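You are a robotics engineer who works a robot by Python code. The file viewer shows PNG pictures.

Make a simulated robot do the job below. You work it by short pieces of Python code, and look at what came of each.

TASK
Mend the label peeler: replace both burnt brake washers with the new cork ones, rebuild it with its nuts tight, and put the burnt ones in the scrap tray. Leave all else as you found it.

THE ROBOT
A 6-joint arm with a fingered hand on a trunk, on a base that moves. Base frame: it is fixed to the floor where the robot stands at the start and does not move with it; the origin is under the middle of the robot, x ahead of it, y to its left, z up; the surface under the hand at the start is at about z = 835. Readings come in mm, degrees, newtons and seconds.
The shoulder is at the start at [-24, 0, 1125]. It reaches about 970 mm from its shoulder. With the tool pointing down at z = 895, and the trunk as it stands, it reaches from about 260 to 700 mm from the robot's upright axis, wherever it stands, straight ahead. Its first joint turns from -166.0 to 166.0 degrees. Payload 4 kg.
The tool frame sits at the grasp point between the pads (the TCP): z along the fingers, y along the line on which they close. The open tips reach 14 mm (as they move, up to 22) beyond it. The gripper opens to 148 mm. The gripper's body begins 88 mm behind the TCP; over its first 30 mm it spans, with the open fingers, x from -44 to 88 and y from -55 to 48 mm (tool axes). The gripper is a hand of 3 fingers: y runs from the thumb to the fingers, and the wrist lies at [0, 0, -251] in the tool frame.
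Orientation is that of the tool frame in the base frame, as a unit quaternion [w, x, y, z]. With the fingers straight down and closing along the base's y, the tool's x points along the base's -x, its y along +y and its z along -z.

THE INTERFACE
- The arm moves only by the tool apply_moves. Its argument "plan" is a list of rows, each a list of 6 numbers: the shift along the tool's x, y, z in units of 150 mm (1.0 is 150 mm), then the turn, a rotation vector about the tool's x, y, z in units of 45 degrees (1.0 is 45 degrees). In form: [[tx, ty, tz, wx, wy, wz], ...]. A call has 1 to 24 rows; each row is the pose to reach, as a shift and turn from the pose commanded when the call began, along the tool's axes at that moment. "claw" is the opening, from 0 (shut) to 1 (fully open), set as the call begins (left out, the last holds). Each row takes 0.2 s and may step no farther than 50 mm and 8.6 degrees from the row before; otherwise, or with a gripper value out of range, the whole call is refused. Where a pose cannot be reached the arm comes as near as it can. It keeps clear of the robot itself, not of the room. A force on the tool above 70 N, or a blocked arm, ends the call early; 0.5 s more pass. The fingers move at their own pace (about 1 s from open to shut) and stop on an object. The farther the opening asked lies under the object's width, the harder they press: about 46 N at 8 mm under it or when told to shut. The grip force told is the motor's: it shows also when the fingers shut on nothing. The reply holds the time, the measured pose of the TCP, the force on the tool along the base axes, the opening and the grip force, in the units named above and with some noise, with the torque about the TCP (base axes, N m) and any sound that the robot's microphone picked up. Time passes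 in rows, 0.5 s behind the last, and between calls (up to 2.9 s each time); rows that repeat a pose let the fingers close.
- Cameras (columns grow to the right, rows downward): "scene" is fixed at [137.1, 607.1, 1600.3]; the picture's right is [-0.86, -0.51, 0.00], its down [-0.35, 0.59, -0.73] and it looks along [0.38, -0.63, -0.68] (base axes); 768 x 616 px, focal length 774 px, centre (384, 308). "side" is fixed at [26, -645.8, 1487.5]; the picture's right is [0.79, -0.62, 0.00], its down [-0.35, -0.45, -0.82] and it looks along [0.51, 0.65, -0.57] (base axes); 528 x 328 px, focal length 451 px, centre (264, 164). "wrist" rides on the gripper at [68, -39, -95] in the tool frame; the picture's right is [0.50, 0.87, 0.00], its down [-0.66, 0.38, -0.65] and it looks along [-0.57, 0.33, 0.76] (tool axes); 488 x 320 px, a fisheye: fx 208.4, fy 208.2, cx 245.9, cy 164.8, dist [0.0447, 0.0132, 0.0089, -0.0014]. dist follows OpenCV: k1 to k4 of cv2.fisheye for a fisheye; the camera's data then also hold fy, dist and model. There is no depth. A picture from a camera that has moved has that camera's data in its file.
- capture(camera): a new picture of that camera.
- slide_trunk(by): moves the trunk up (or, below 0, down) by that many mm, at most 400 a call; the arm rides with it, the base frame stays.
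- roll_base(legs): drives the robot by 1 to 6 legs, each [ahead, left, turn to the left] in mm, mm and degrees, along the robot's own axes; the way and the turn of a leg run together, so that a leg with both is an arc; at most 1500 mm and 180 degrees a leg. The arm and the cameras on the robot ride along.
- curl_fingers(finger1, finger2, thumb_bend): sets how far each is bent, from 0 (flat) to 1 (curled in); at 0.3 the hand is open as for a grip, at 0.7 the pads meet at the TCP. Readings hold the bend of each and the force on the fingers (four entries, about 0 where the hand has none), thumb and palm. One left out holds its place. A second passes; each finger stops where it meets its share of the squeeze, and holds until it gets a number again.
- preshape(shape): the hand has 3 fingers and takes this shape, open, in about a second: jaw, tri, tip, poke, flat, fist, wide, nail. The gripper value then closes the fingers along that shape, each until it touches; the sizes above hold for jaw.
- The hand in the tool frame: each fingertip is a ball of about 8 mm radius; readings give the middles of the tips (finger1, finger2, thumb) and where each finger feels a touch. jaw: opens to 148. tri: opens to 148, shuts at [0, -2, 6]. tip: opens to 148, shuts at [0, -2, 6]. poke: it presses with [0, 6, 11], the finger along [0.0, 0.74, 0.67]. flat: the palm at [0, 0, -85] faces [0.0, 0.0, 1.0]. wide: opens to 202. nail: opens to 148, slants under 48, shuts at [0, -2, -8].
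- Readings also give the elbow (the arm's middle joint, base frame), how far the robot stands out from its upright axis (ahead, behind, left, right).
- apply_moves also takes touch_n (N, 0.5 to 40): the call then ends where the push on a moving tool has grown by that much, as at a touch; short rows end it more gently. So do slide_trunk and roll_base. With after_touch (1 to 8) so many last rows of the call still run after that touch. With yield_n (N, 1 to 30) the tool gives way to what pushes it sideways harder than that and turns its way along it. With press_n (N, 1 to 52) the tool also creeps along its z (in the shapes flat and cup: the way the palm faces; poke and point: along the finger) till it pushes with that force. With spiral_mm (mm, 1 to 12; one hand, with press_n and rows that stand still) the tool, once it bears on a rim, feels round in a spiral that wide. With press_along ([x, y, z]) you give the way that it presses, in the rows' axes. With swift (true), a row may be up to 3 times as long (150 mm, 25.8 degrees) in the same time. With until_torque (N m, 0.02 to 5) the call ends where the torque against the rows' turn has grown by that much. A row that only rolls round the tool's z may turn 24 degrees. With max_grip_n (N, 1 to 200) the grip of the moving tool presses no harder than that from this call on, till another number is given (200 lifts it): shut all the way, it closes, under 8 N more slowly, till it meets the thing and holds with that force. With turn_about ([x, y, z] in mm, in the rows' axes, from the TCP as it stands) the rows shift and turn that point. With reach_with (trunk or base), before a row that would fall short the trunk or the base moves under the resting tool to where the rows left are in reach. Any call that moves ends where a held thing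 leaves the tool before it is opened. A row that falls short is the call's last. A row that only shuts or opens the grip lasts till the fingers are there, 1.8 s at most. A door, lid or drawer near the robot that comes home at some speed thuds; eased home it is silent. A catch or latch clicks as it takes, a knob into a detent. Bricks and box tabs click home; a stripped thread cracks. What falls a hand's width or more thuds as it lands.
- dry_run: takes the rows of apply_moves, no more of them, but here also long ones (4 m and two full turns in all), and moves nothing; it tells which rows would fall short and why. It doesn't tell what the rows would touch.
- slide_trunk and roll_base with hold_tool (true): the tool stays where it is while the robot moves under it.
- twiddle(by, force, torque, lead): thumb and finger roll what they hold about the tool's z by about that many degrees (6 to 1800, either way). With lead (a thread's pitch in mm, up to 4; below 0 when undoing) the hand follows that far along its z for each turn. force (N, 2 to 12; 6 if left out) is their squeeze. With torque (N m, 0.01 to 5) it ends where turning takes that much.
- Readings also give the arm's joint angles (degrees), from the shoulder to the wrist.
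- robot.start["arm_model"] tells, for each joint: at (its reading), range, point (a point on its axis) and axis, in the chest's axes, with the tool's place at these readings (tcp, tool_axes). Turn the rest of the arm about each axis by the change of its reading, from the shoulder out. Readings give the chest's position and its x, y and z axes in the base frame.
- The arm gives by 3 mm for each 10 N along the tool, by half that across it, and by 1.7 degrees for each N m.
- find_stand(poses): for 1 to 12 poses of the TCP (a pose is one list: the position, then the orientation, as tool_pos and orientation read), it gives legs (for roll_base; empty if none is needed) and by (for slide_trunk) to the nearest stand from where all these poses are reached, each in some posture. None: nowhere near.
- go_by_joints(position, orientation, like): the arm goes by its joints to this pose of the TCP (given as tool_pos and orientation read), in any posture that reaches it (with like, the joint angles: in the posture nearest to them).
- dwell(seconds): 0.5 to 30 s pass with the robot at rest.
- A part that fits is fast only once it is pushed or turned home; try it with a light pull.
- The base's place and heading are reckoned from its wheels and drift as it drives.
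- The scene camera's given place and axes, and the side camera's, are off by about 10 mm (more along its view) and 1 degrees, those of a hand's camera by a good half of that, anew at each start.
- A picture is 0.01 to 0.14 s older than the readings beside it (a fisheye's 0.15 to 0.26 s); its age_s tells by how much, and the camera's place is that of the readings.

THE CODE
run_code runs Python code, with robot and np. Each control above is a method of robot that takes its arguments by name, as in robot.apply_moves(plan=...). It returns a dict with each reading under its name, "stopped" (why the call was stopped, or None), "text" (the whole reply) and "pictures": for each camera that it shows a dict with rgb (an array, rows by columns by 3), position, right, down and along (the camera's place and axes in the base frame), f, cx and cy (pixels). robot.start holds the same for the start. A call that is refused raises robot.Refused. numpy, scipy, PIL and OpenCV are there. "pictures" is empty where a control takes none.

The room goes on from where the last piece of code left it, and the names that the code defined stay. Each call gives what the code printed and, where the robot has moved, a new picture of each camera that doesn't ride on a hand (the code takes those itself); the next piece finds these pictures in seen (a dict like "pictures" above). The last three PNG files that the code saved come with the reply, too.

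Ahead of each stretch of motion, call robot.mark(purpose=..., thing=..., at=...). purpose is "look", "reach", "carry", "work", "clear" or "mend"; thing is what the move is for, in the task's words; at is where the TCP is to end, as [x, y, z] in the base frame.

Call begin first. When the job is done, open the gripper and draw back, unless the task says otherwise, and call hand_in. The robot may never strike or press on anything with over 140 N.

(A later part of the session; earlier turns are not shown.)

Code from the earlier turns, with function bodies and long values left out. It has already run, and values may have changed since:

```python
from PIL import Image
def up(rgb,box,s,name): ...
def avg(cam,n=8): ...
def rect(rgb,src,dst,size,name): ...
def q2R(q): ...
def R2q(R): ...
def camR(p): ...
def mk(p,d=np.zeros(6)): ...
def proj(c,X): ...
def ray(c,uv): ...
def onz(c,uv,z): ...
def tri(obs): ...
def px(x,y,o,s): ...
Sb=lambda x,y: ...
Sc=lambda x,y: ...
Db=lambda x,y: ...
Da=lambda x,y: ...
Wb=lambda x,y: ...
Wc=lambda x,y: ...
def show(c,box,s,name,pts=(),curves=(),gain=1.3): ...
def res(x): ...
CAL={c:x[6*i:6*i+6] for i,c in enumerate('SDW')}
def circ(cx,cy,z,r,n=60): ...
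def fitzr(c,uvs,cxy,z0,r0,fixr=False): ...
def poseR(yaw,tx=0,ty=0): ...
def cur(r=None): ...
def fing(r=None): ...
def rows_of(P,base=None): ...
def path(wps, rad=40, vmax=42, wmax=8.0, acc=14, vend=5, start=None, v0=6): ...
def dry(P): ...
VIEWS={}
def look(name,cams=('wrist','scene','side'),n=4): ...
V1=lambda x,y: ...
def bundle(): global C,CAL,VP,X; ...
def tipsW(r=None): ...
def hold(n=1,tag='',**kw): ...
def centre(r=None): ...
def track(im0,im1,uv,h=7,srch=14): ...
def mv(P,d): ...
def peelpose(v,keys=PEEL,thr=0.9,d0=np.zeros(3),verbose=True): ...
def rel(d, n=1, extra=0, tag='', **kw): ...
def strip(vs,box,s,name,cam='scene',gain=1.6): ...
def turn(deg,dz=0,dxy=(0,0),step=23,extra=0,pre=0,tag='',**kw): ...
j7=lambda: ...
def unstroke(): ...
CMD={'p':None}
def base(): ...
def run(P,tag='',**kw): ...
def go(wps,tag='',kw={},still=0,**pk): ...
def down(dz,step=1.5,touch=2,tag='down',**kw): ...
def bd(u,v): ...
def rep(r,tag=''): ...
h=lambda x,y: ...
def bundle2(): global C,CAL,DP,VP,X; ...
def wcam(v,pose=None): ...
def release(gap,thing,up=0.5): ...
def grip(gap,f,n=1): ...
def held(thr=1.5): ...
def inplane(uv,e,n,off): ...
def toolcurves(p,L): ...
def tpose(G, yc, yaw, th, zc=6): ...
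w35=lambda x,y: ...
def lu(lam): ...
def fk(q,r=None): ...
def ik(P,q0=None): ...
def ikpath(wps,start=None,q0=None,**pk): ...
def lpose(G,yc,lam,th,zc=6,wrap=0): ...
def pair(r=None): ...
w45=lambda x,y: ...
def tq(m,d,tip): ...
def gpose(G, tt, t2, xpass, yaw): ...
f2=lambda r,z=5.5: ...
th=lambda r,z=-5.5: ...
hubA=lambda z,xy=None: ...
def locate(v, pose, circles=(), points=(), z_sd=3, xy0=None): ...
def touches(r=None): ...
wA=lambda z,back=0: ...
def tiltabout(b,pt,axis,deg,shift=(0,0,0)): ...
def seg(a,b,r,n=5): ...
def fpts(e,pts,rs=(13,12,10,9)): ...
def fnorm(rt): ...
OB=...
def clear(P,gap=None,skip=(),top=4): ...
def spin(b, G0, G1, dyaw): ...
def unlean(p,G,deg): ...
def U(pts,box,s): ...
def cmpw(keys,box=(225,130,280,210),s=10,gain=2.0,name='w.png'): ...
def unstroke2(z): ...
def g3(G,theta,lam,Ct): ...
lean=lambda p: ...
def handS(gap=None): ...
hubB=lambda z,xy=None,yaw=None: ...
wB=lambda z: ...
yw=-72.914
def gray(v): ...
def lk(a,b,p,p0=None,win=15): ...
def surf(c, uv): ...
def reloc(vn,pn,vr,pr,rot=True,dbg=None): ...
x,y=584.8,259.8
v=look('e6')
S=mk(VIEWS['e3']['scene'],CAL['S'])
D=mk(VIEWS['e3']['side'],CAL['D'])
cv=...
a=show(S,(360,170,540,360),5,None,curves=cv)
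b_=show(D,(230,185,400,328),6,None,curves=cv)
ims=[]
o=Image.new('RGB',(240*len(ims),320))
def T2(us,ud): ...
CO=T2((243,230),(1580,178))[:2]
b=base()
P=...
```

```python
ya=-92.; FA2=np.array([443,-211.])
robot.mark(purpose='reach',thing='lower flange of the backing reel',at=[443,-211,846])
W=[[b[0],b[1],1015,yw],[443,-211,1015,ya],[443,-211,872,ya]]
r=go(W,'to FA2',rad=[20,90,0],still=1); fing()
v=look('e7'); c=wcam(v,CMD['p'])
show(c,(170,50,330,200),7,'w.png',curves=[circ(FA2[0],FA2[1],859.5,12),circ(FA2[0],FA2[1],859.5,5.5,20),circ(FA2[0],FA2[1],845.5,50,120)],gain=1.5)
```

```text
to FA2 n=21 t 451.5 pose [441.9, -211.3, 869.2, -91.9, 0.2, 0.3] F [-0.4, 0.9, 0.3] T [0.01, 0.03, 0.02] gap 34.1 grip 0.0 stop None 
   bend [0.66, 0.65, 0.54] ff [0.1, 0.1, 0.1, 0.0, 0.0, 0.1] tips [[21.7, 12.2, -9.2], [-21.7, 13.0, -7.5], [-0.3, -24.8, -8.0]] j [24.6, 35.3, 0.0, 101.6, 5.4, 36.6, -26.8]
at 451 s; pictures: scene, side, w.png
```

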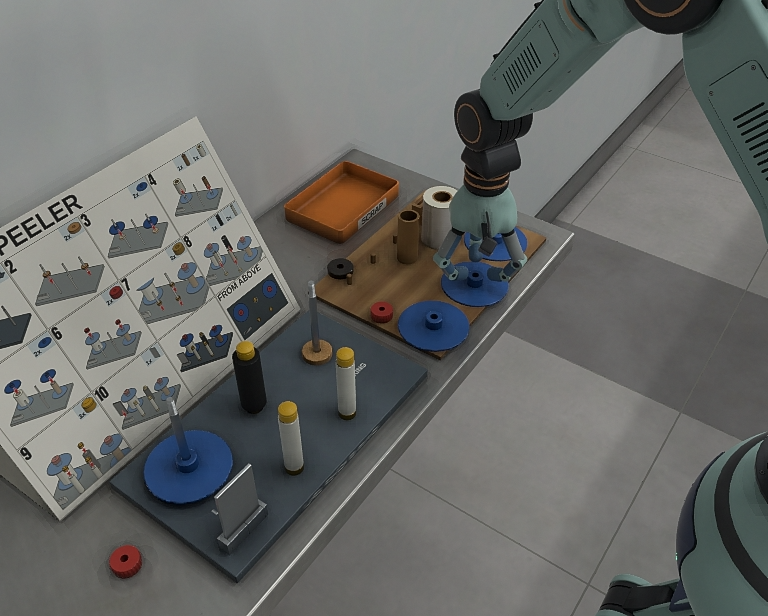

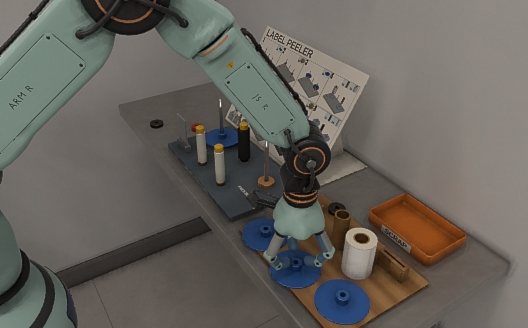

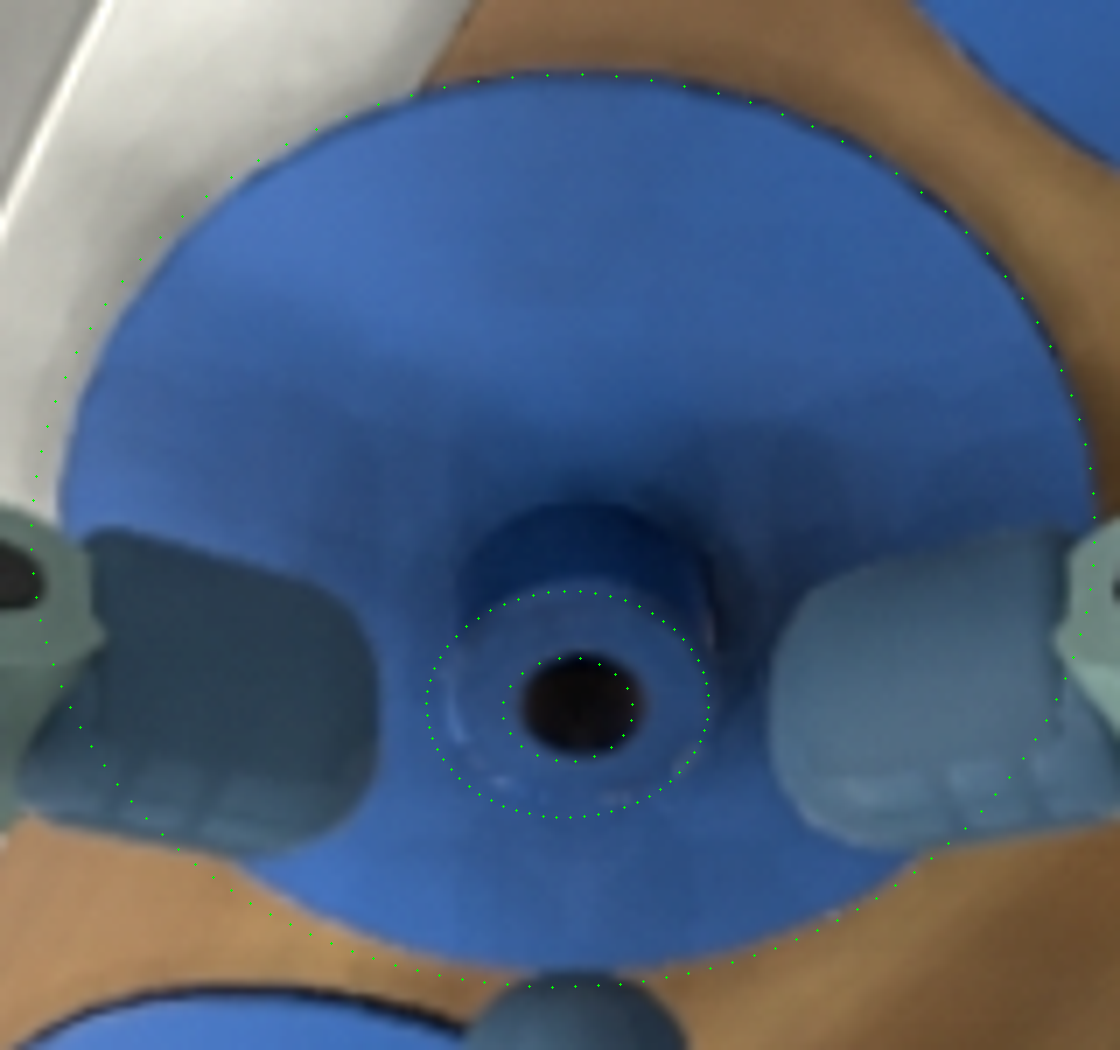

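```python
x,y=443.8,-210.6
P=[[x,y,z,ya,0,0] for z in [867,862,857,852,849.5,848,846.5,845,843.5,842,840.5,839]]
r=run(P,'down',touch_n=2.5); touches()
if r['stopped'] and r['tool_pos'][2]<850:
    r=grip(9,9); touches()
    if held(2.5):
        robot.mark(purpose='carry',thing='lower flange of the backing reel',at=[561.6,30.6,897])
        b=base()
        r=go([[b[0],b[1],1005,ya],[561.5,30.5,1005,ya],[561.5,30.5,992,ya]],'carry',rad=[70,10,0],vmax=32,acc=9,still=1); fing(); touches(); print(centre())
        v=look('e8'); cmpw(['e3','e8'],box=(170,60,330,230),s=4,gain=1.6)
        for k,vv in VIEWS.items():
            p=cur(vv['r'])
            if np.hypot(p[0]-561.5,p[1]-31)<6 and 'wrist' in vv: print(k,p.round(1).tolist())
```

```text
down t 453.9 pose [444.0, -210.1, 846.2, -91.9, 0.2, 0.2] F [-0.5, -0.6, 0.8] T [0.05, -0.01, 0.03] gap 34.4 grip 0.0 stop stopped in row 10: the force on the tool changed by as much as was asked; the commanded pose now lies on the row's line, as far along as the tool got {'stopped in row 10': "the force on the tool changed by as much as was asked; the commanded pose now lies on the row's line, as far along as the tool got"}
    f1 touch world [ 457.4 -194.1  846.7] rel tip [ 1.1 -5.7 -8.5]
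grip t 455.0 pose [443.6, -209.8, 846.0, -91.9, 0.2, 0.2] F [0.1, 0.5, 0.6] T [-0.05, -0.02, 0.01] gap 21.4 grip 6.3 stop None {'mean force': [-0.34, -0.2, 0.89]}
   bend [0.71, 0.71, 0.58] ff [3.6, 5.1, 0.0, 0.1, 4.2, 0.0] tips [[14.2, 7.5, -8.6], [-15.9, 8.7, -9.5], [0.5, -18.4, -9.1]] j [24.2, 38.1, 0.0, 101.5, 5.7, 33.9, -26.8]
   centre [ 442.66 -211.    855.07   17.56]
    f1 touch world [ 450.1 -201.1  855.6] rel tip [-1.5 -5.3  1. ]
    f2 touch world [ 448.4 -221.7  855.1] rel tip [-3.4  4.3 -0.4]
    th touch world [ 431.6 -210.8  855.3] rel tip [ 6.3 -2.1  0.2]
carry n=18 t 458.8 pose [562.6, 30.5, 991.1, -91.9, -0.0, -0.2] F [-0.9, 0.6, -1.0] T [0.03, -0.01, -0.02] gap 20.5 grip 6.3 stop None 
   bend [0.71, 0.7, 0.58] ff [2.7, 4.7, 0.0, 0.0, 4.4, 0.0] tips [[14.2, 7.5, -8.6], [-16.2, 8.1, -9.7], [0.5, -18.4, -9.1]] j [-3.0, 32.5, 0.0, 80.9, -0.4, 58.9, 5.2]
    f1 touch world [ 569.4   39.9 1000.2] rel tip [-1.2 -4.6  0.5]
    f2 touch world [568.1  19.3 999.4] rel tip [-2.   5.3 -1.4]
    th touch world [551.1  30.6 998.9] rel tip [ 6.9 -1.  -1.3]
[ 561.59   29.36 1000.23   17.54]
v2 [560.9, 36.1, 1015.5, -244.8, 0.0, 0.3]
v5 [559.1, 31.0, 968.4, -245.0, 0.1, -0.2]
v6 [561.3, 30.9, 969.9, -244.9, 0.2, -0.1]
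v7 [558.9, 30.9, 970.7, -237.0, -0.1, 0.2]
v8 [562.3, 30.3, 969.5, -177.1, -0.1, -0.0]
v9 [562.3, 30.1, 969.1, -177.1, -0.1, -0.1]
v10 [563.5, 30.6, 970.4, -157.2, 0.0, 0.0]
v11 [562.5, 31.1, 969.2, 77.9, 0.2, 0.5]
v12 [563.6, 31.3, 972.5, -102.8, -0.3, -0.1]
v13 [560.9, 31.1, 971.9, 79.9, -0.2, -0.1]
v14 [562.3, 32.0, 983.9, 79.9, 0.0, 0.0]
v16 [561.0, 30.3, 986.5, -14.9, -0.1, -0.1]
v17 [559.7, 32.4, 960.4, -14.9, -0.1, -0.2]
v18 [561.9, 33.1, 1015.0, -14.9, -0.1, -0.2]
v20 [561.6, 31.2, 928.6, -14.9, 0.1, -0.0]
c3 [561.6, 32.4, 1007.2, -230.1, 0.2, -0.1]
c4 [560.0, 31.8, 956.3, -230.1, 0.2, -0.1]
c5 [560.5, 29.3, 944.5, -230.1, 0.2, -0.1]
c6 [560.5, 28.6, 897.2, -230.1, 0.2, -0.1]
e8 [562.6, 30.5, 991.1, -91.9, -0.0, -0.2]
at 459 s; pictures: scene, side, w.png
```

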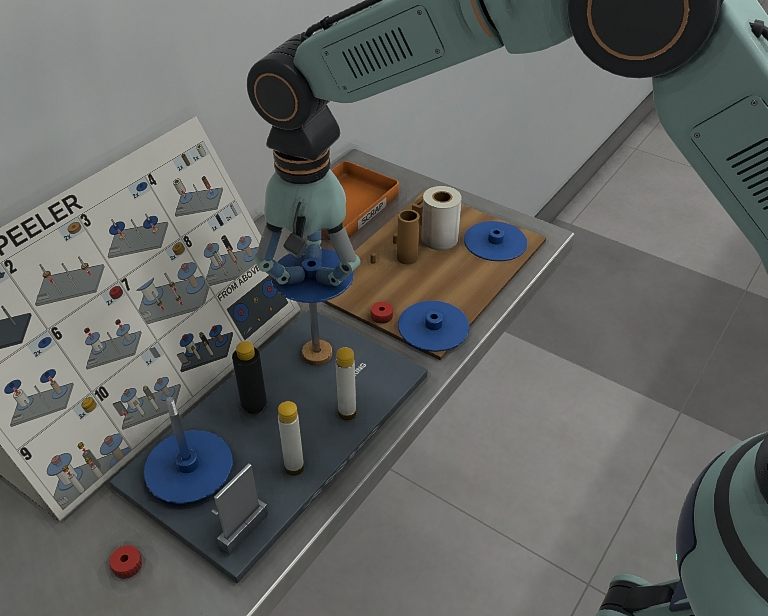

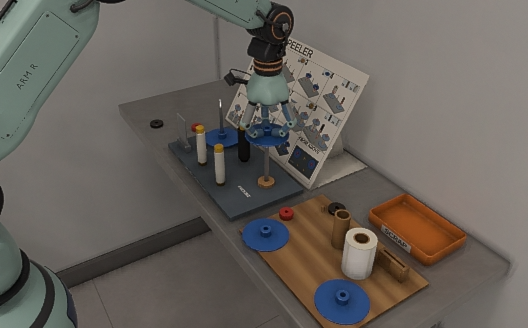

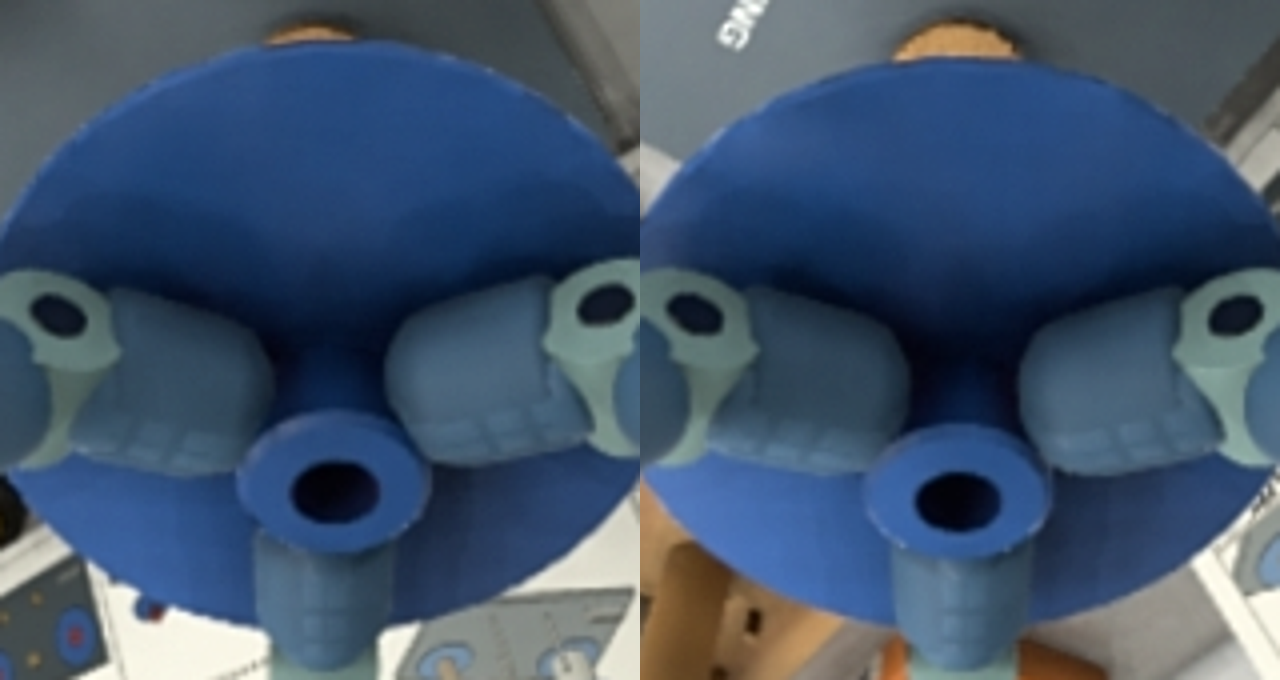

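```python
v=look('e8b',n=8)
def axisview(v,sp,zs,name='s.png',sS=12,sD=18,hw=(45,28)):
    S=mk(v['scene'],CAL['S']); D=mk(v['side'],CAL['D']); ims=[]
    for c,s,w in ((S,sS,hw[0]),(D,sD,hw[1])):
        u=proj(c,[[sp[0],sp[1],max(zs)],[sp[0],sp[1],min(zs)]]); m=u.mean(0)
        box=np.array([int(m[0]-w),int(u[0,1]-w*0.6),int(m[0]+w),int(u[1,1]+w*0.3)])
        ims.append(show(c,box,s,None,curves=[np.array([[sp[0],sp[1],z] for z in np.arange(min(zs),max(zs),3)])],gain=1.5)); print('box',box.tolist(),'s',s)
    o=Image.new('RGB',(ims[0].width+ims[1].width,max(i.height for i in ims))); o.paste(ims[0],(0,0)); o.paste(ims[1],(ims[0].width,0)); o.save(name); print(ims[0].size)
axisview(v,(561.8,31),(860,1010),sS=9,sD=14)
```

```text
box [267, 234, 357, 362] s 9
box [238, 108, 294, 188] s 14
(810, 1152)
at 459 s; pictures: s.png
```

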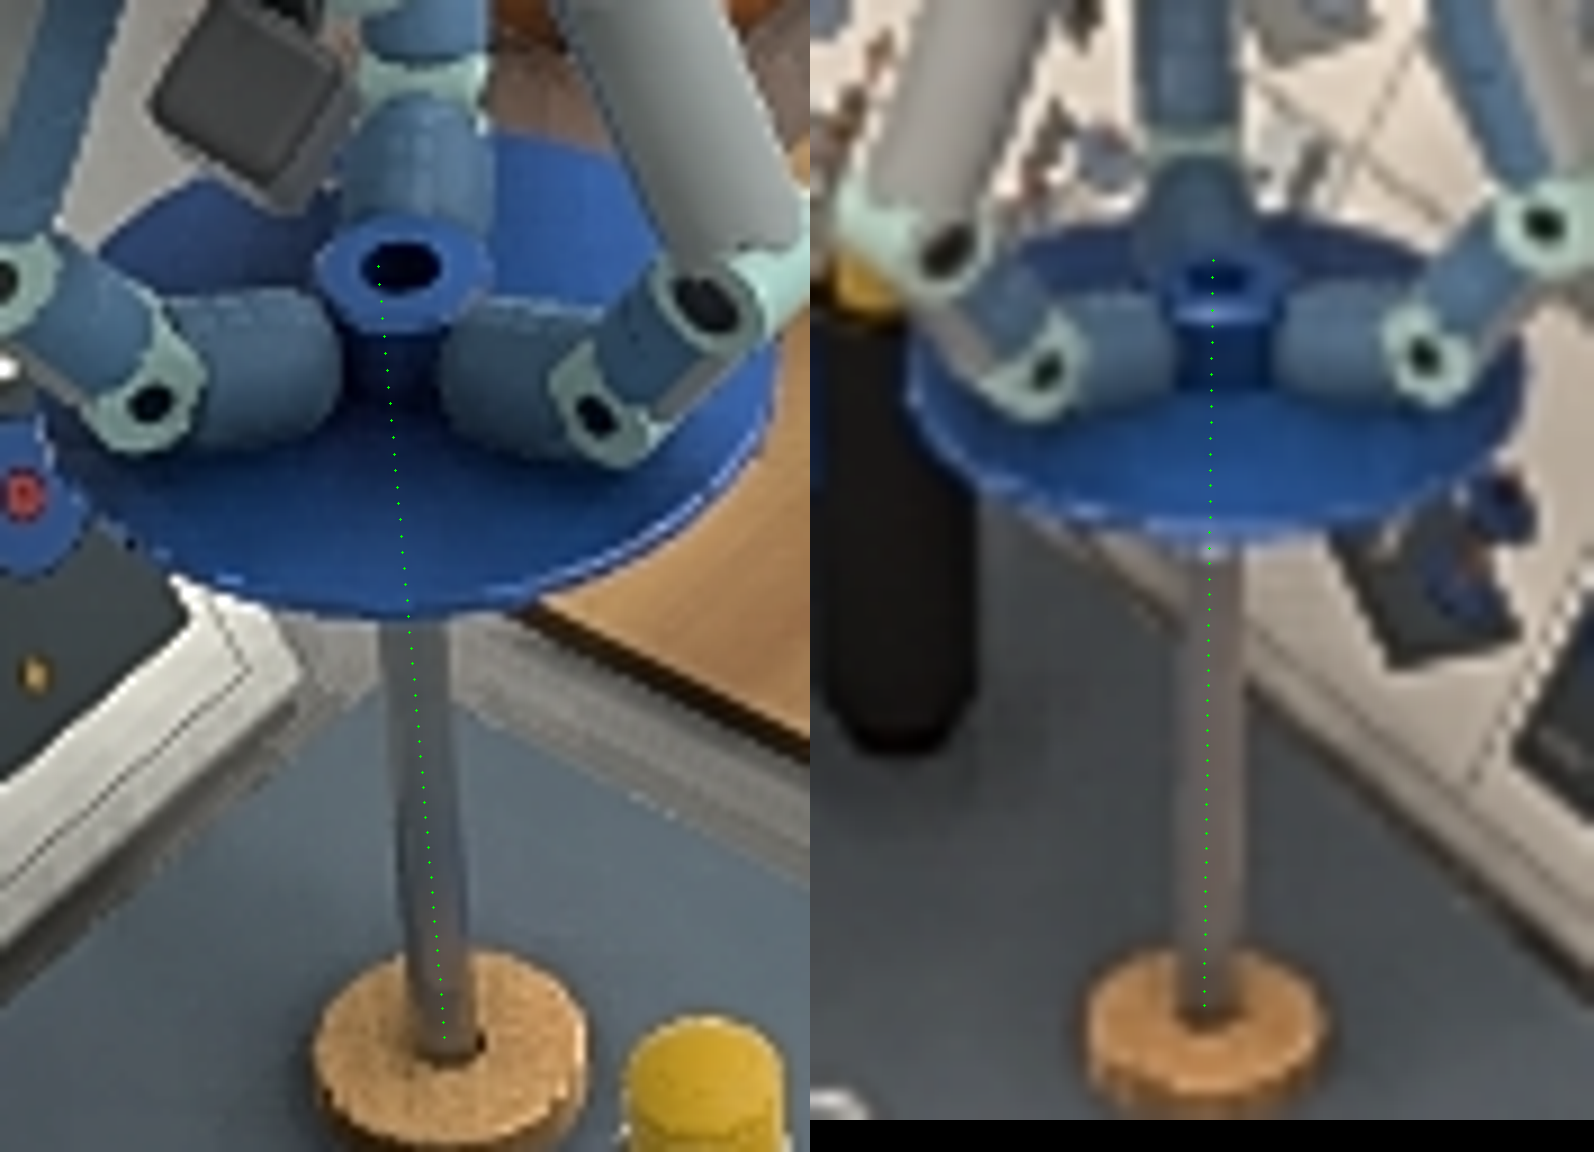

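```python
x,y=562.3,32.8
P=[[562.1,32.3,990,ya,0,0]]+[[x,y,z,ya,0,0] for z in [987,984,981,977,973,969,965,962,959,956,952]+list(np.arange(947,896,-5.))]
r=run(P,'thread',touch_n=4); fing(); touches()
v=look('e9'); cmpw(['e8','e9'],box=(200,120,310,260),s=6,gain=1.8)
```

```text
thread t 463.9 pose [562.6, 31.4, 897.9, -91.9, 0.2, -0.2] F [0.4, -0.5, -0.9] T [0.0, 0.03, 0.01] gap 20.0 grip 8.7 stop None 
   bend [0.71, 0.71, 0.58] ff [4.0, 7.8, 0.0, 0.0, 8.0, 0.0] tips [[15.0, 7.4, -8.6], [-16.2, 8.1, -9.7], [-0.4, -17.2, -8.8]] j [-3.2, 40.3, 0.0, 83.7, -0.5, 48.4, 5.4]
    f1 touch world [569.5  41.2 906.6] rel tip [-1.  -4.9  0.1]
    f2 touch world [565.7  18.8 905.3] rel tip [-4.5  3.9 -2.3]
    th touch world [551.2  30.  904.7] rel tip [ 5.9 -1.6 -2. ]
at 464 s; pictures: scene, side, w.png
```

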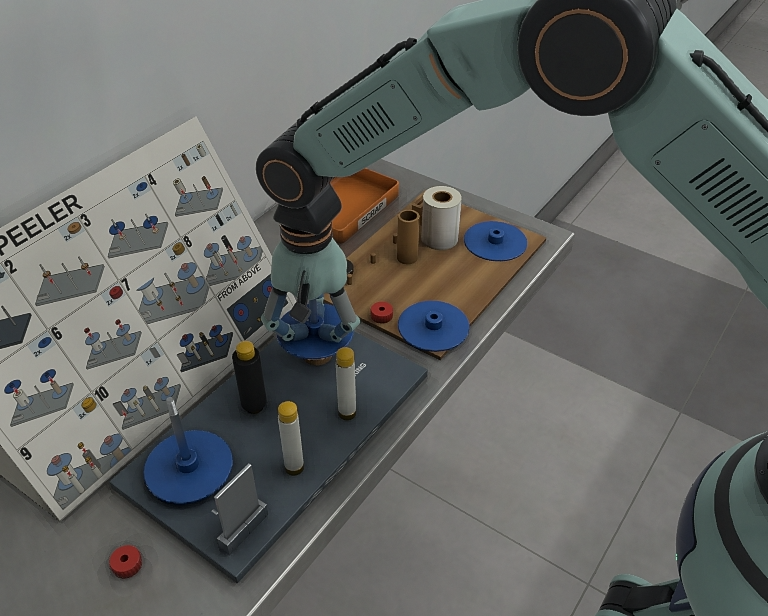

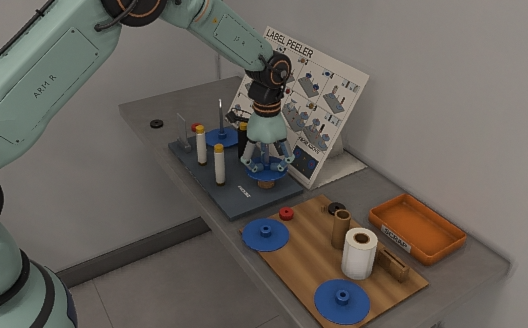

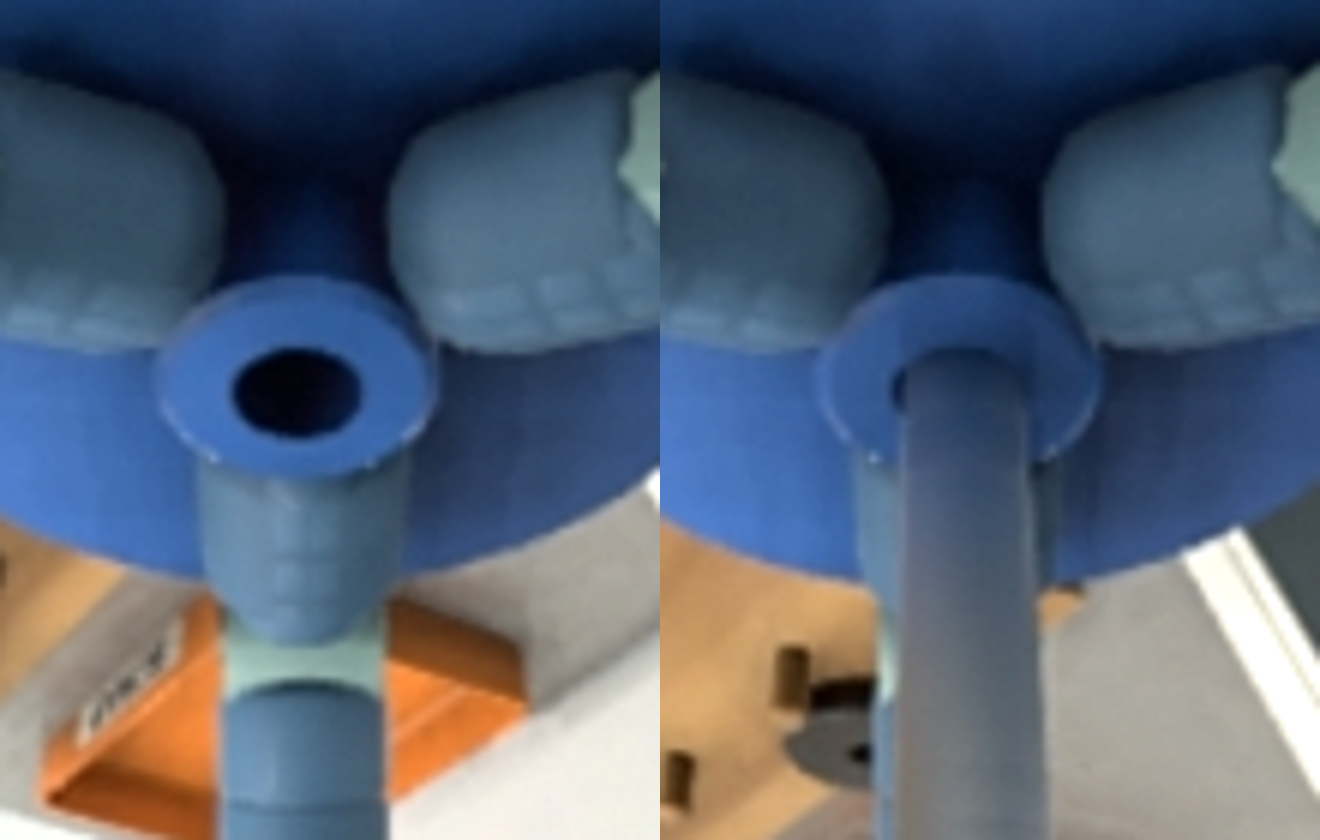

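```python
release(42,'lower flange of the backing reel')
for k in ('FA2','FA2h'): OB.pop(k)
CO=np.array([559,-215.3]); yc=-78.
b=base()
W=[[b[0],b[1],1008,ya],[CO[0],CO[1],1008,yc],[CO[0],CO[1],935,yc]]
P=path(W,start=b,rad=[18,55,0])
print(clear(P[4:],gap='30',skip=('core',)),clear([np.r_[CO,900,yc,0,0]],gap='30',skip=('core',)),clear([np.r_[561.8,31,920,y_,0,0] for y_ in (-78,)],gap='30',skip=('spA',)))
robot.mark(purpose='reach',thing='card core of the backing reel',at=[CO[0],CO[1],900])
r=go(W,'to core',rad=[18,55,0],still=1); fing()
v=look('h0'); c=wcam(v,CMD['p'])
show(c,(170,50,330,220),6,'w.png',curves=[circ(CO[0],CO[1],921,16),circ(CO[0],CO[1],921,12.6,20),circ(CO[0],CO[1],843,16,40)],gain=1.5)
```

```text
open t 464.9 pose [562.6, 31.4, 898.1, -91.9, 0.2, -0.2] F [0.8, -0.4, 0.0] T [0.01, 0.01, 0.02] gap 46.5 grip 0.1 stop None 
[('roll', (30.4, 29)), ('spA', (36.3, 13)), ('blk0', (68.9, 24)), ('blk1', (73.1, 24))] [('roll', (22.7, 28)), ('blk0', (41.2, 24)), ('peg3', (43.3, 29)), ('blk1', (47.5, 24))] [('r3', (17.2, 4)), ('r1', (40.0, 45)), ('chart', (77.7, 24)), ('r2', (87.4, 45))]
to core n=14 t 468.0 pose [559.2, -214.3, 935.0, -78.3, -0.1, -0.2] F [0.0, -1.2, -0.1] T [0.0, 0.01, -0.01] gap 41.8 grip 0.0 stop None 
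   bend [0.63, 0.63, 0.51] ff [0.1, 0.1, 0.0, 0.0, 0.0, 0.0] tips [[25.3, 13.9, -9.0], [-24.6, 14.3, -7.6], [0.5, -28.9, -7.4]] j [20.7, 42.2, 0.0, 73.3, 3.2, 57.1, -34.0]
at 468 s; pictures: scene, side, w.png
```

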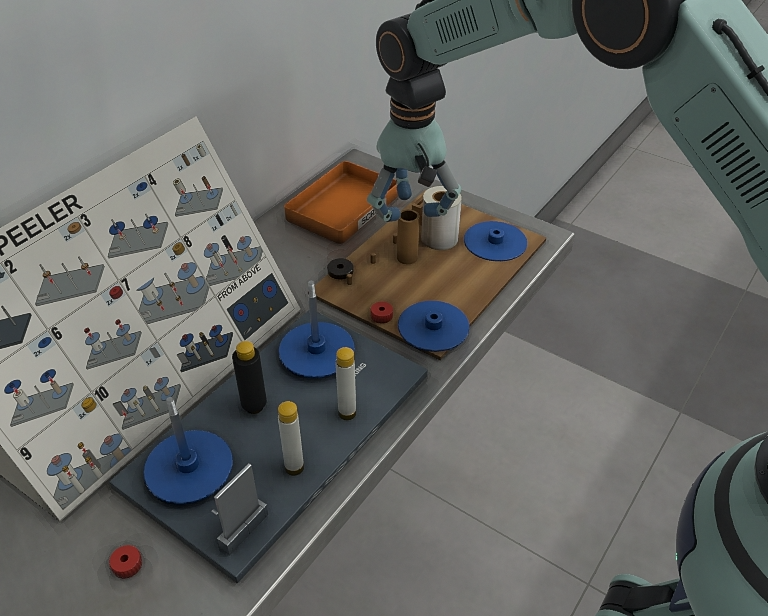

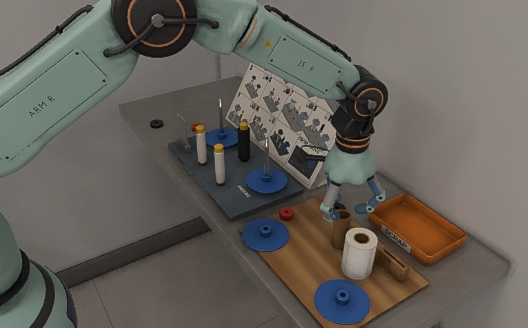

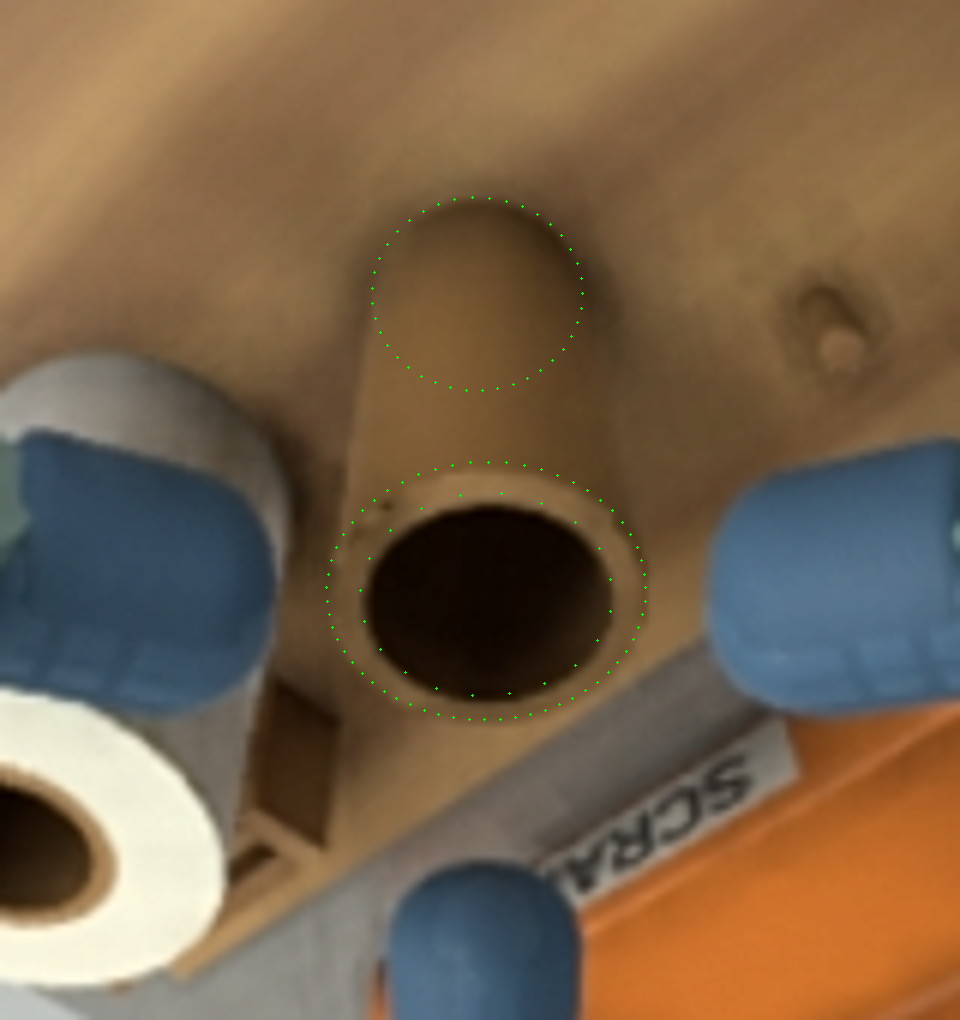

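```python
x,y=CO[0]+0.5,CO[1]-0.5
P=[[x,y,z,yc,0,0] for z in [930,925,920,915,910,905,901,899]]
r=run(P,'down',touch_n=2.5); touches()
if not r['stopped']:
    r=grip(19,8); touches()
    if held(2.0):
        robot.mark(purpose='carry',thing='card core of the backing reel',at=[562,31.5,920])
        b=base()
        r=go([[b[0],b[1],1065,yc],[562,31.5,1065,yc],[562,31.5,1046,yc]],'carry',rad=[60,14,0],vmax=32,acc=9,still=1); fing(); touches(); print(centre())
        v=look('h1',n=6); axisview(v,(561.8,31),(870,1066),sS=7,sD=11)
        c=wcam(v,CMD['p']); show(c,(190,40,310,220),6,'w.png',curves=[circ(562,31.5,1046+22,16),circ(562,31.5,1046-56,16,40),circ(561.8,31,863.5,50,90)],gain=1.5)
```

```text
down t 469.9 pose [560.4, -216.9, 898.6, -78.3, -0.1, -0.2] F [-0.2, 0.0, -0.4] T [0.01, 0.01, 0.0] gap 41.8 grip 0.0 stop None 
grip t 471.1 pose [560.0, -217.3, 899.3, -78.3, -0.1, -0.2] F [-0.7, 0.1, 0.2] T [-0.01, -0.02, -0.01] gap 29.0 grip 5.2 stop None {'mean force': [0.0, -0.05, 0.24]}
   bend [0.68, 0.69, 0.56] ff [4.0, 4.1, 0.0, 0.0, 3.4, 0.1] tips [[19.0, 10.4, -9.2], [-18.7, 10.3, -9.6], [0.0, -22.7, -8.7]] j [20.6, 45.5, 0.0, 73.7, 3.3, 53.5, -34.1]
   centre [ 559.15 -217.26  908.46   21.9 ]
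    f1 touch world [ 565.3 -202.3  909. ] rel tip [-1.  -5.7  0.5]
    f2 touch world [ 569.4 -228.7  908.3] rel tip [-4.5  4.8 -0.7]
    th touch world [ 544.2 -219.9  908.5] rel tip [6.4 1.9 0.5]
carry n=17 t 474.9 pose [561.4, 33.0, 1046.7, -78.3, -0.1, -0.2] F [-0.2, -0.2, 0.4] T [0.01, 0.0, -0.01] gap 28.0 grip 8.6 stop None 
   bend [0.68, 0.69, 0.56] ff [5.6, 4.9, 0.0, 0.0, 4.3, 0.0] tips [[19.0, 10.4, -9.2], [-17.3, 11.0, -8.4], [-0.2, -20.5, -9.1]] j [-3.5, 29.1, 0.0, 77.4, -0.7, 65.7, -8.0]
    f1 touch world [ 566.4   47.6 1055.7] rel tip [-1.3 -6.1 -0.2]
    f2 touch world [ 571.5   23.  1055.9] rel tip [-4.1  4.7  0.7]
    th touch world [ 545.9   30.  1055.8] rel tip [4.5 1.3 0. ]
[ 561.6    33.76 1055.6    20.89]
box [265, 196, 355, 357] s 7
box [238, 85, 294, 184] s 11
(630, 1127)
at 475 s; pictures: scene, side, s.png, w.png
```

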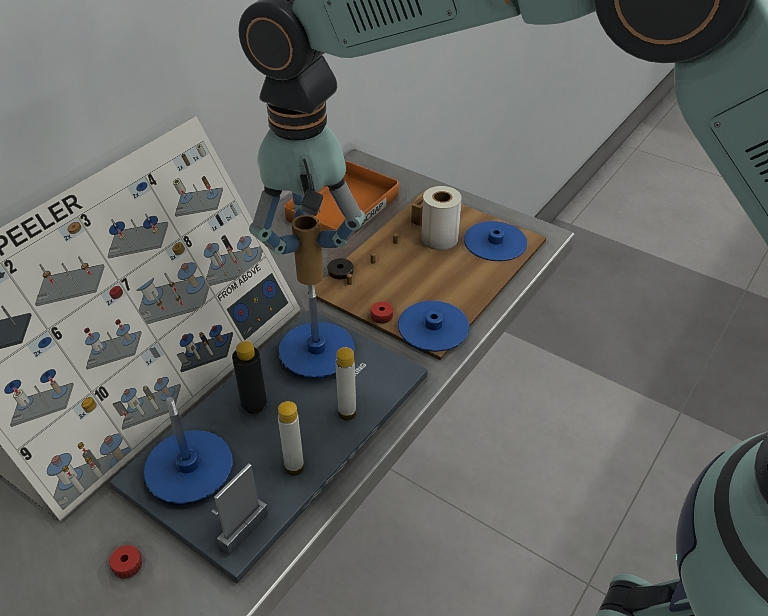

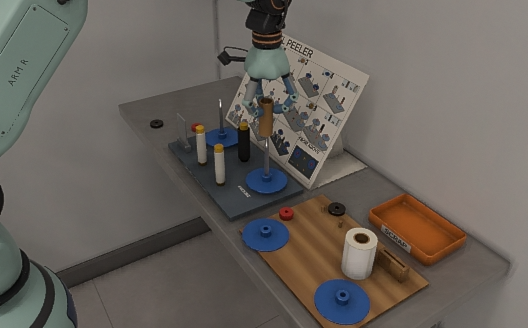

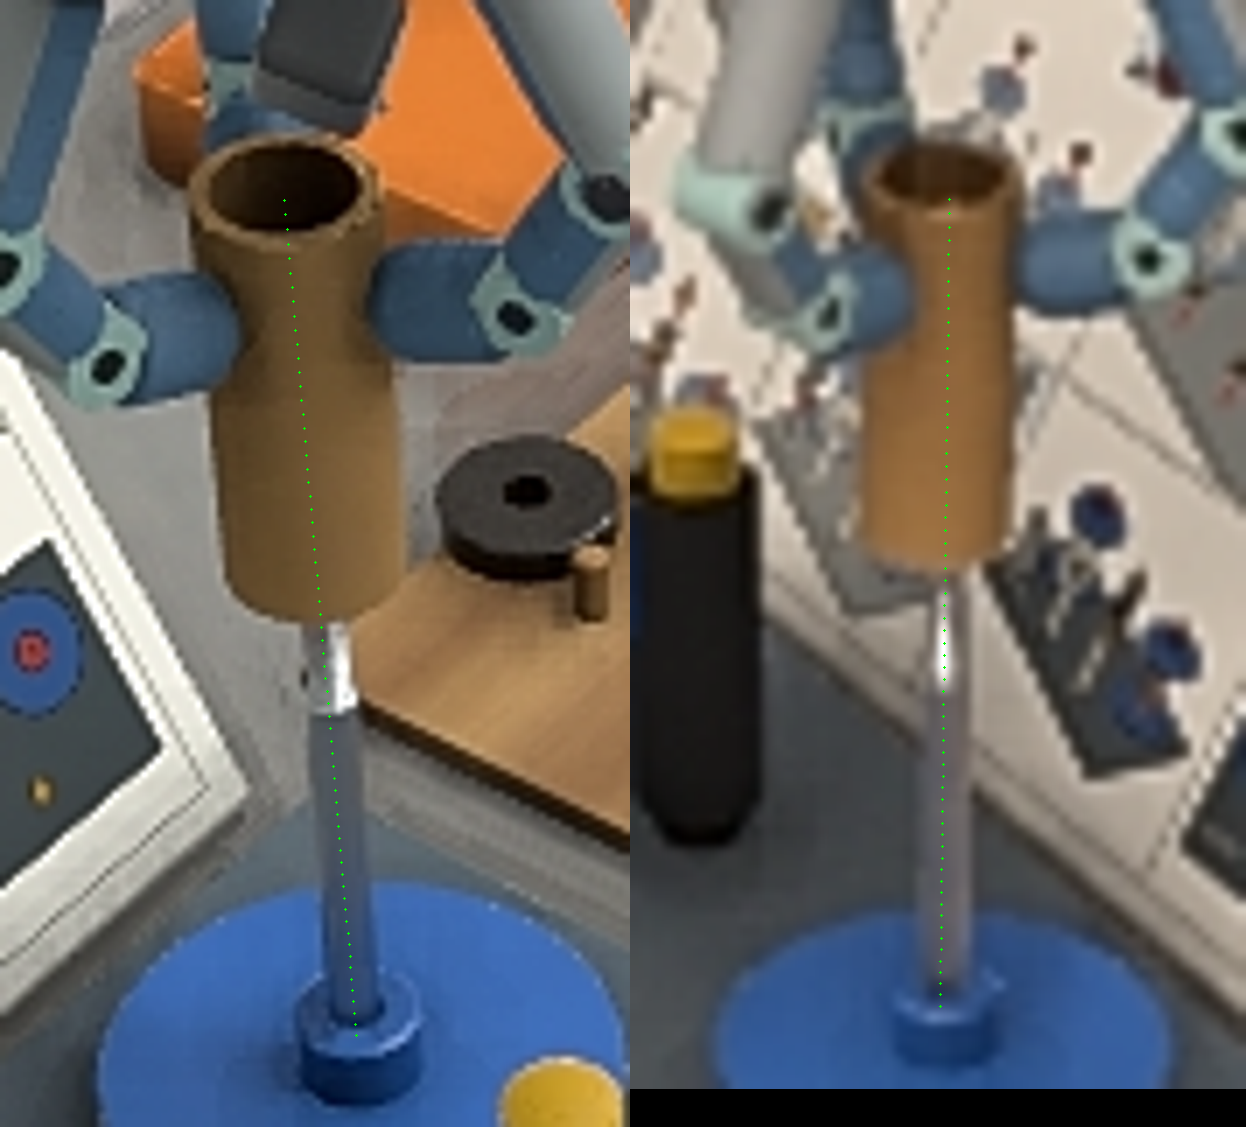

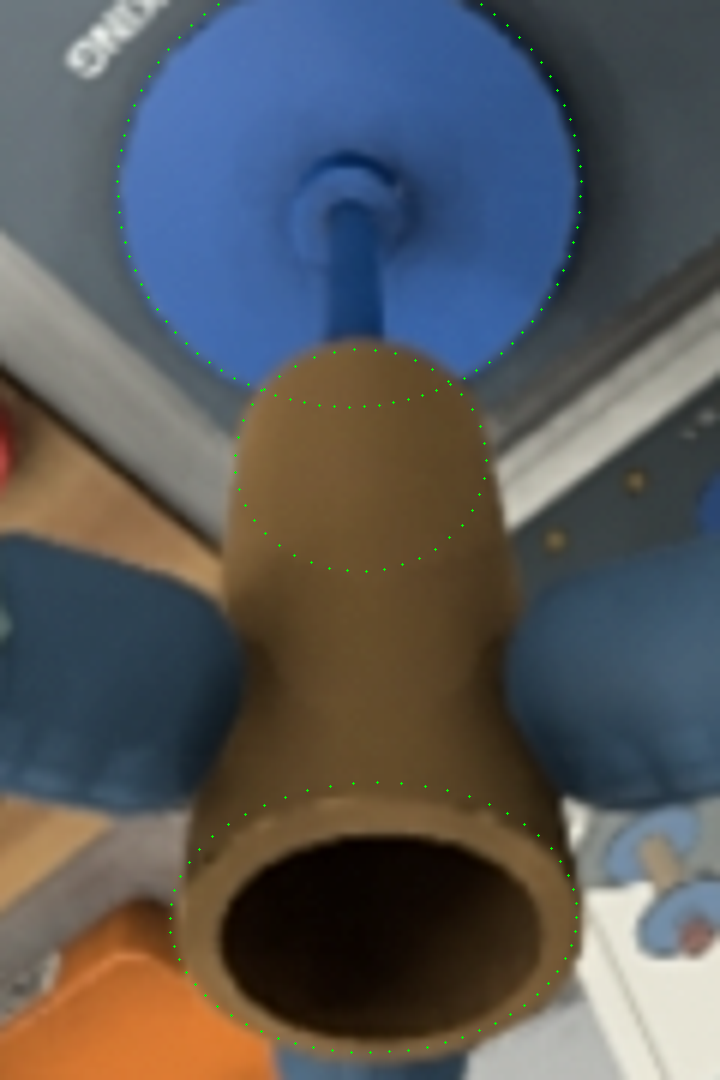

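```python
x,y=562.4,29.9
r=go([[x,y,1036,yc],[x,y,941,yc]],'lower',rad=[5,0],vmax=18,acc=7,vend=3,still=1); fing()
v=look('h2',n=8); axisview(v,(561.8,31),(860,965),sS=9,sD=14)
c=wcam(v,CMD['p']); show(c,(200,50,300,220),6,'w.png',curves=[circ(561.8,31,863.5,12,40)],gain=1.8)
```

```text
lower n=9 t 476.8 pose [561.5, 29.3, 940.3, -78.3, -0.1, -0.2] F [-0.5, -0.3, 0.1] T [0.01, 0.0, -0.01] gap 27.7 grip 7.8 stop None 
   bend [0.69, 0.69, 0.56] ff [6.1, 6.1, 0.0, 0.0, 4.6, 0.0] tips [[18.5, 10.9, -8.4], [-18.1, 10.3, -9.1], [-0.2, -20.5, -9.1]] j [-3.1, 36.3, 0.0, 83.0, -0.7, 52.8, -8.3]
box [268, 262, 358, 362] s 9
box [238, 125, 294, 188] s 14
(810, 900)
at 477 s; pictures: scene, side, s.png, w.png
```

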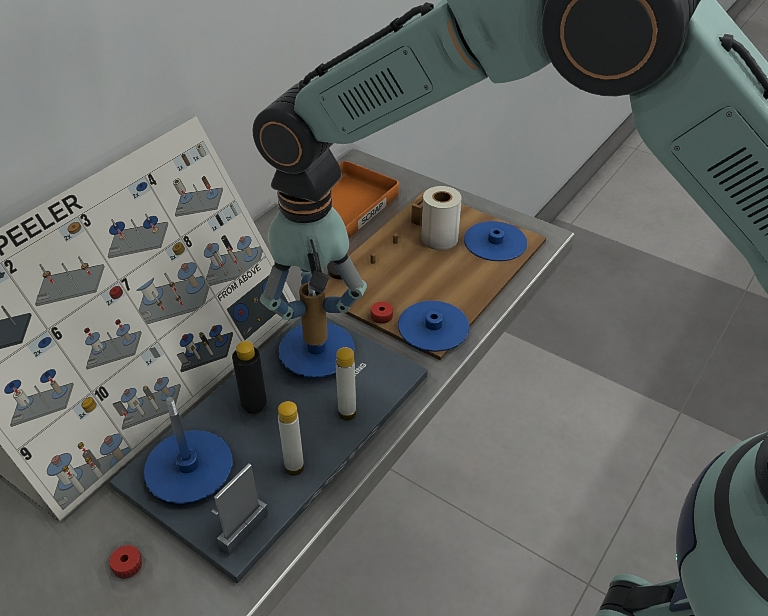

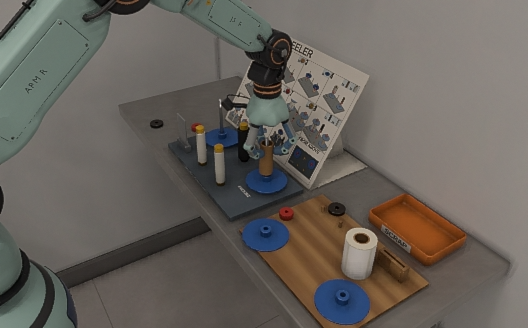

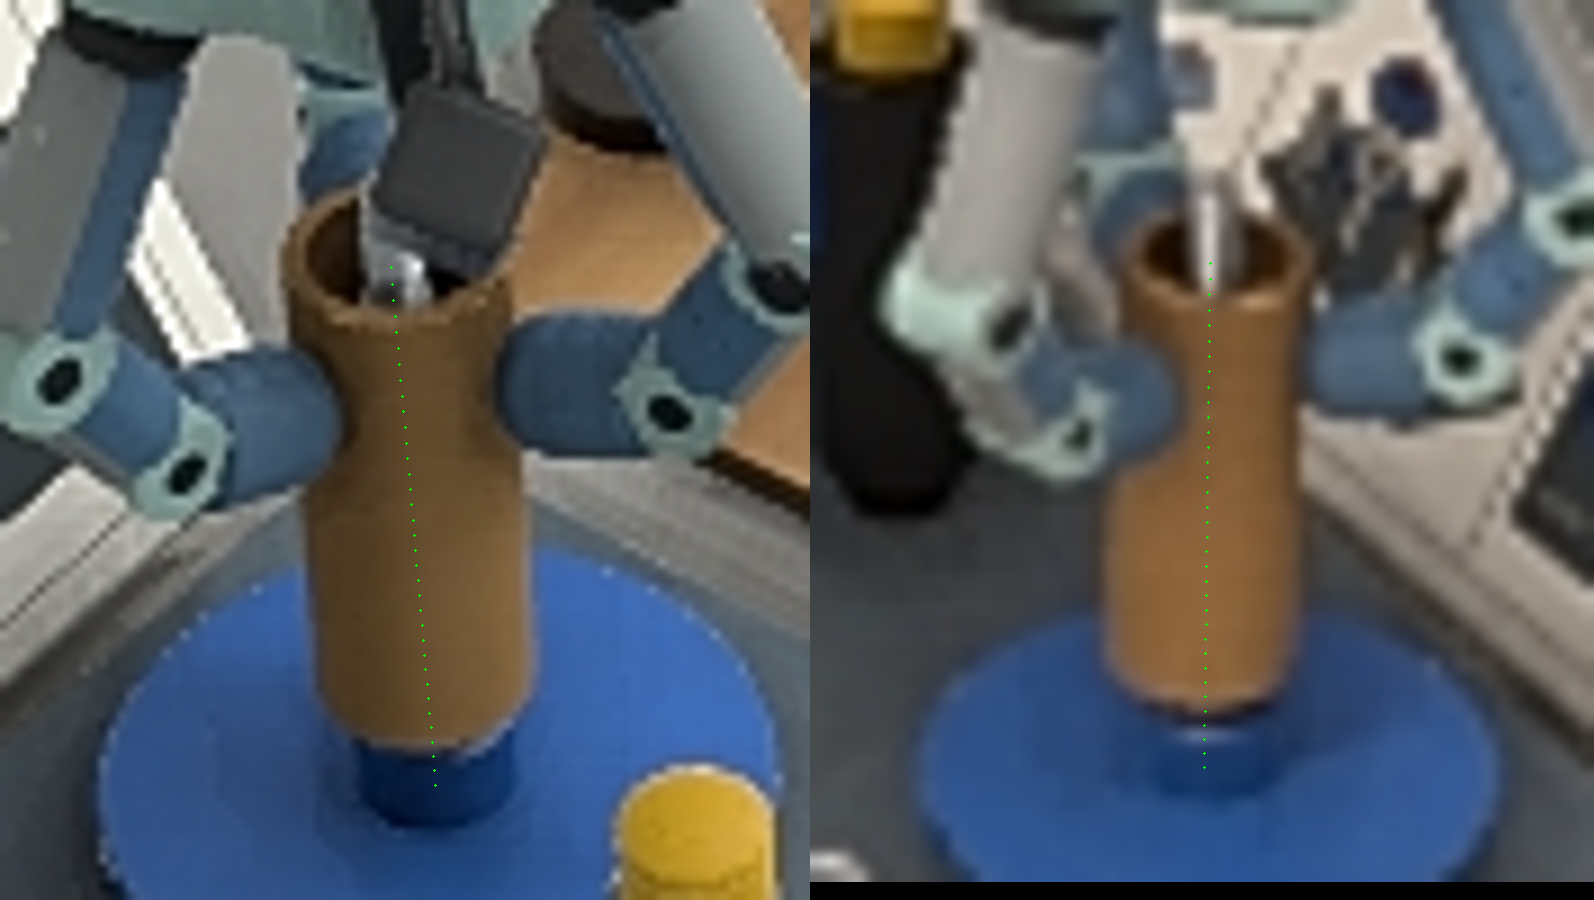

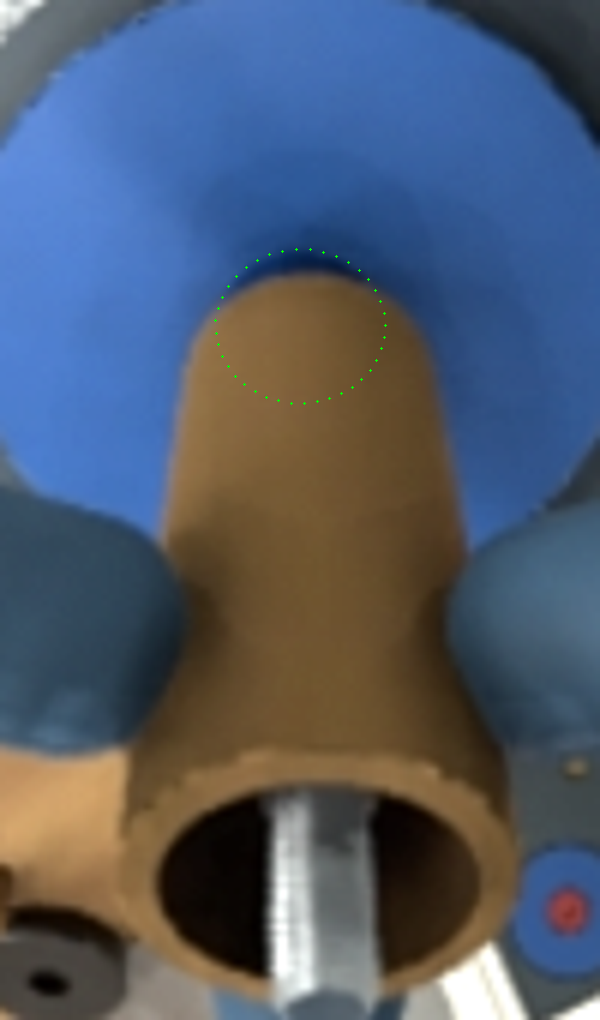

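```python
x,y=562.7,28.5
P=[[x,y,z,yc,0,0] for z in [939,937,935,933,931,928,925,922.5,921,919.5,918,916.5]]
r=run(P,'seat',touch_n=3); fing(); touches()
v=look('h3',n=6); axisview(v,(561.8,31),(860,965),sS=9,sD=14)
cmpw(['h2','h3'],box=(200,50,300,230),s=5,gain=1.8)
```

```text
seat t 479.9 pose [562.4, 28.0, 917.2, -78.3, -0.1, -0.2] F [-0.4, 0.6, 1.3] T [0.02, 0.04, 0.01] gap 28.5 grip 7.8 stop stopped in row 12: the force on the tool changed by as much as was asked; the commanded pose now lies on the row's line, as far along as the tool got {'stopped in row 12': "the force on the tool changed by as much as was asked; the commanded pose now lies on the row's line, as far along as the tool got"}
   bend [0.68, 0.69, 0.56] ff [6.4, 5.9, 0.0, 0.0, 4.9, 0.0] tips [[19.1, 11.0, -9.6], [-17.1, 10.1, -8.8], [-0.2, -20.5, -9.1]] j [-2.9, 38.3, 0.0, 83.6, -0.6, 50.3, -8.5]
    f1 touch world [567.1  43.4 926.4] rel tip [-2.2 -5.6 -0.4]
    f2 touch world [573.1  18.4 927.4] rel tip [-2.6  5.1  1.3]
    th touch world [547.9  25.3 926. ] rel tip [ 5.6  1.7 -0.3]
box [268, 262, 358, 362] s 9
box [238, 125, 294, 188] s 14
(810, 900)
at 480 s; pictures: scene, side, s.png, w.png
```

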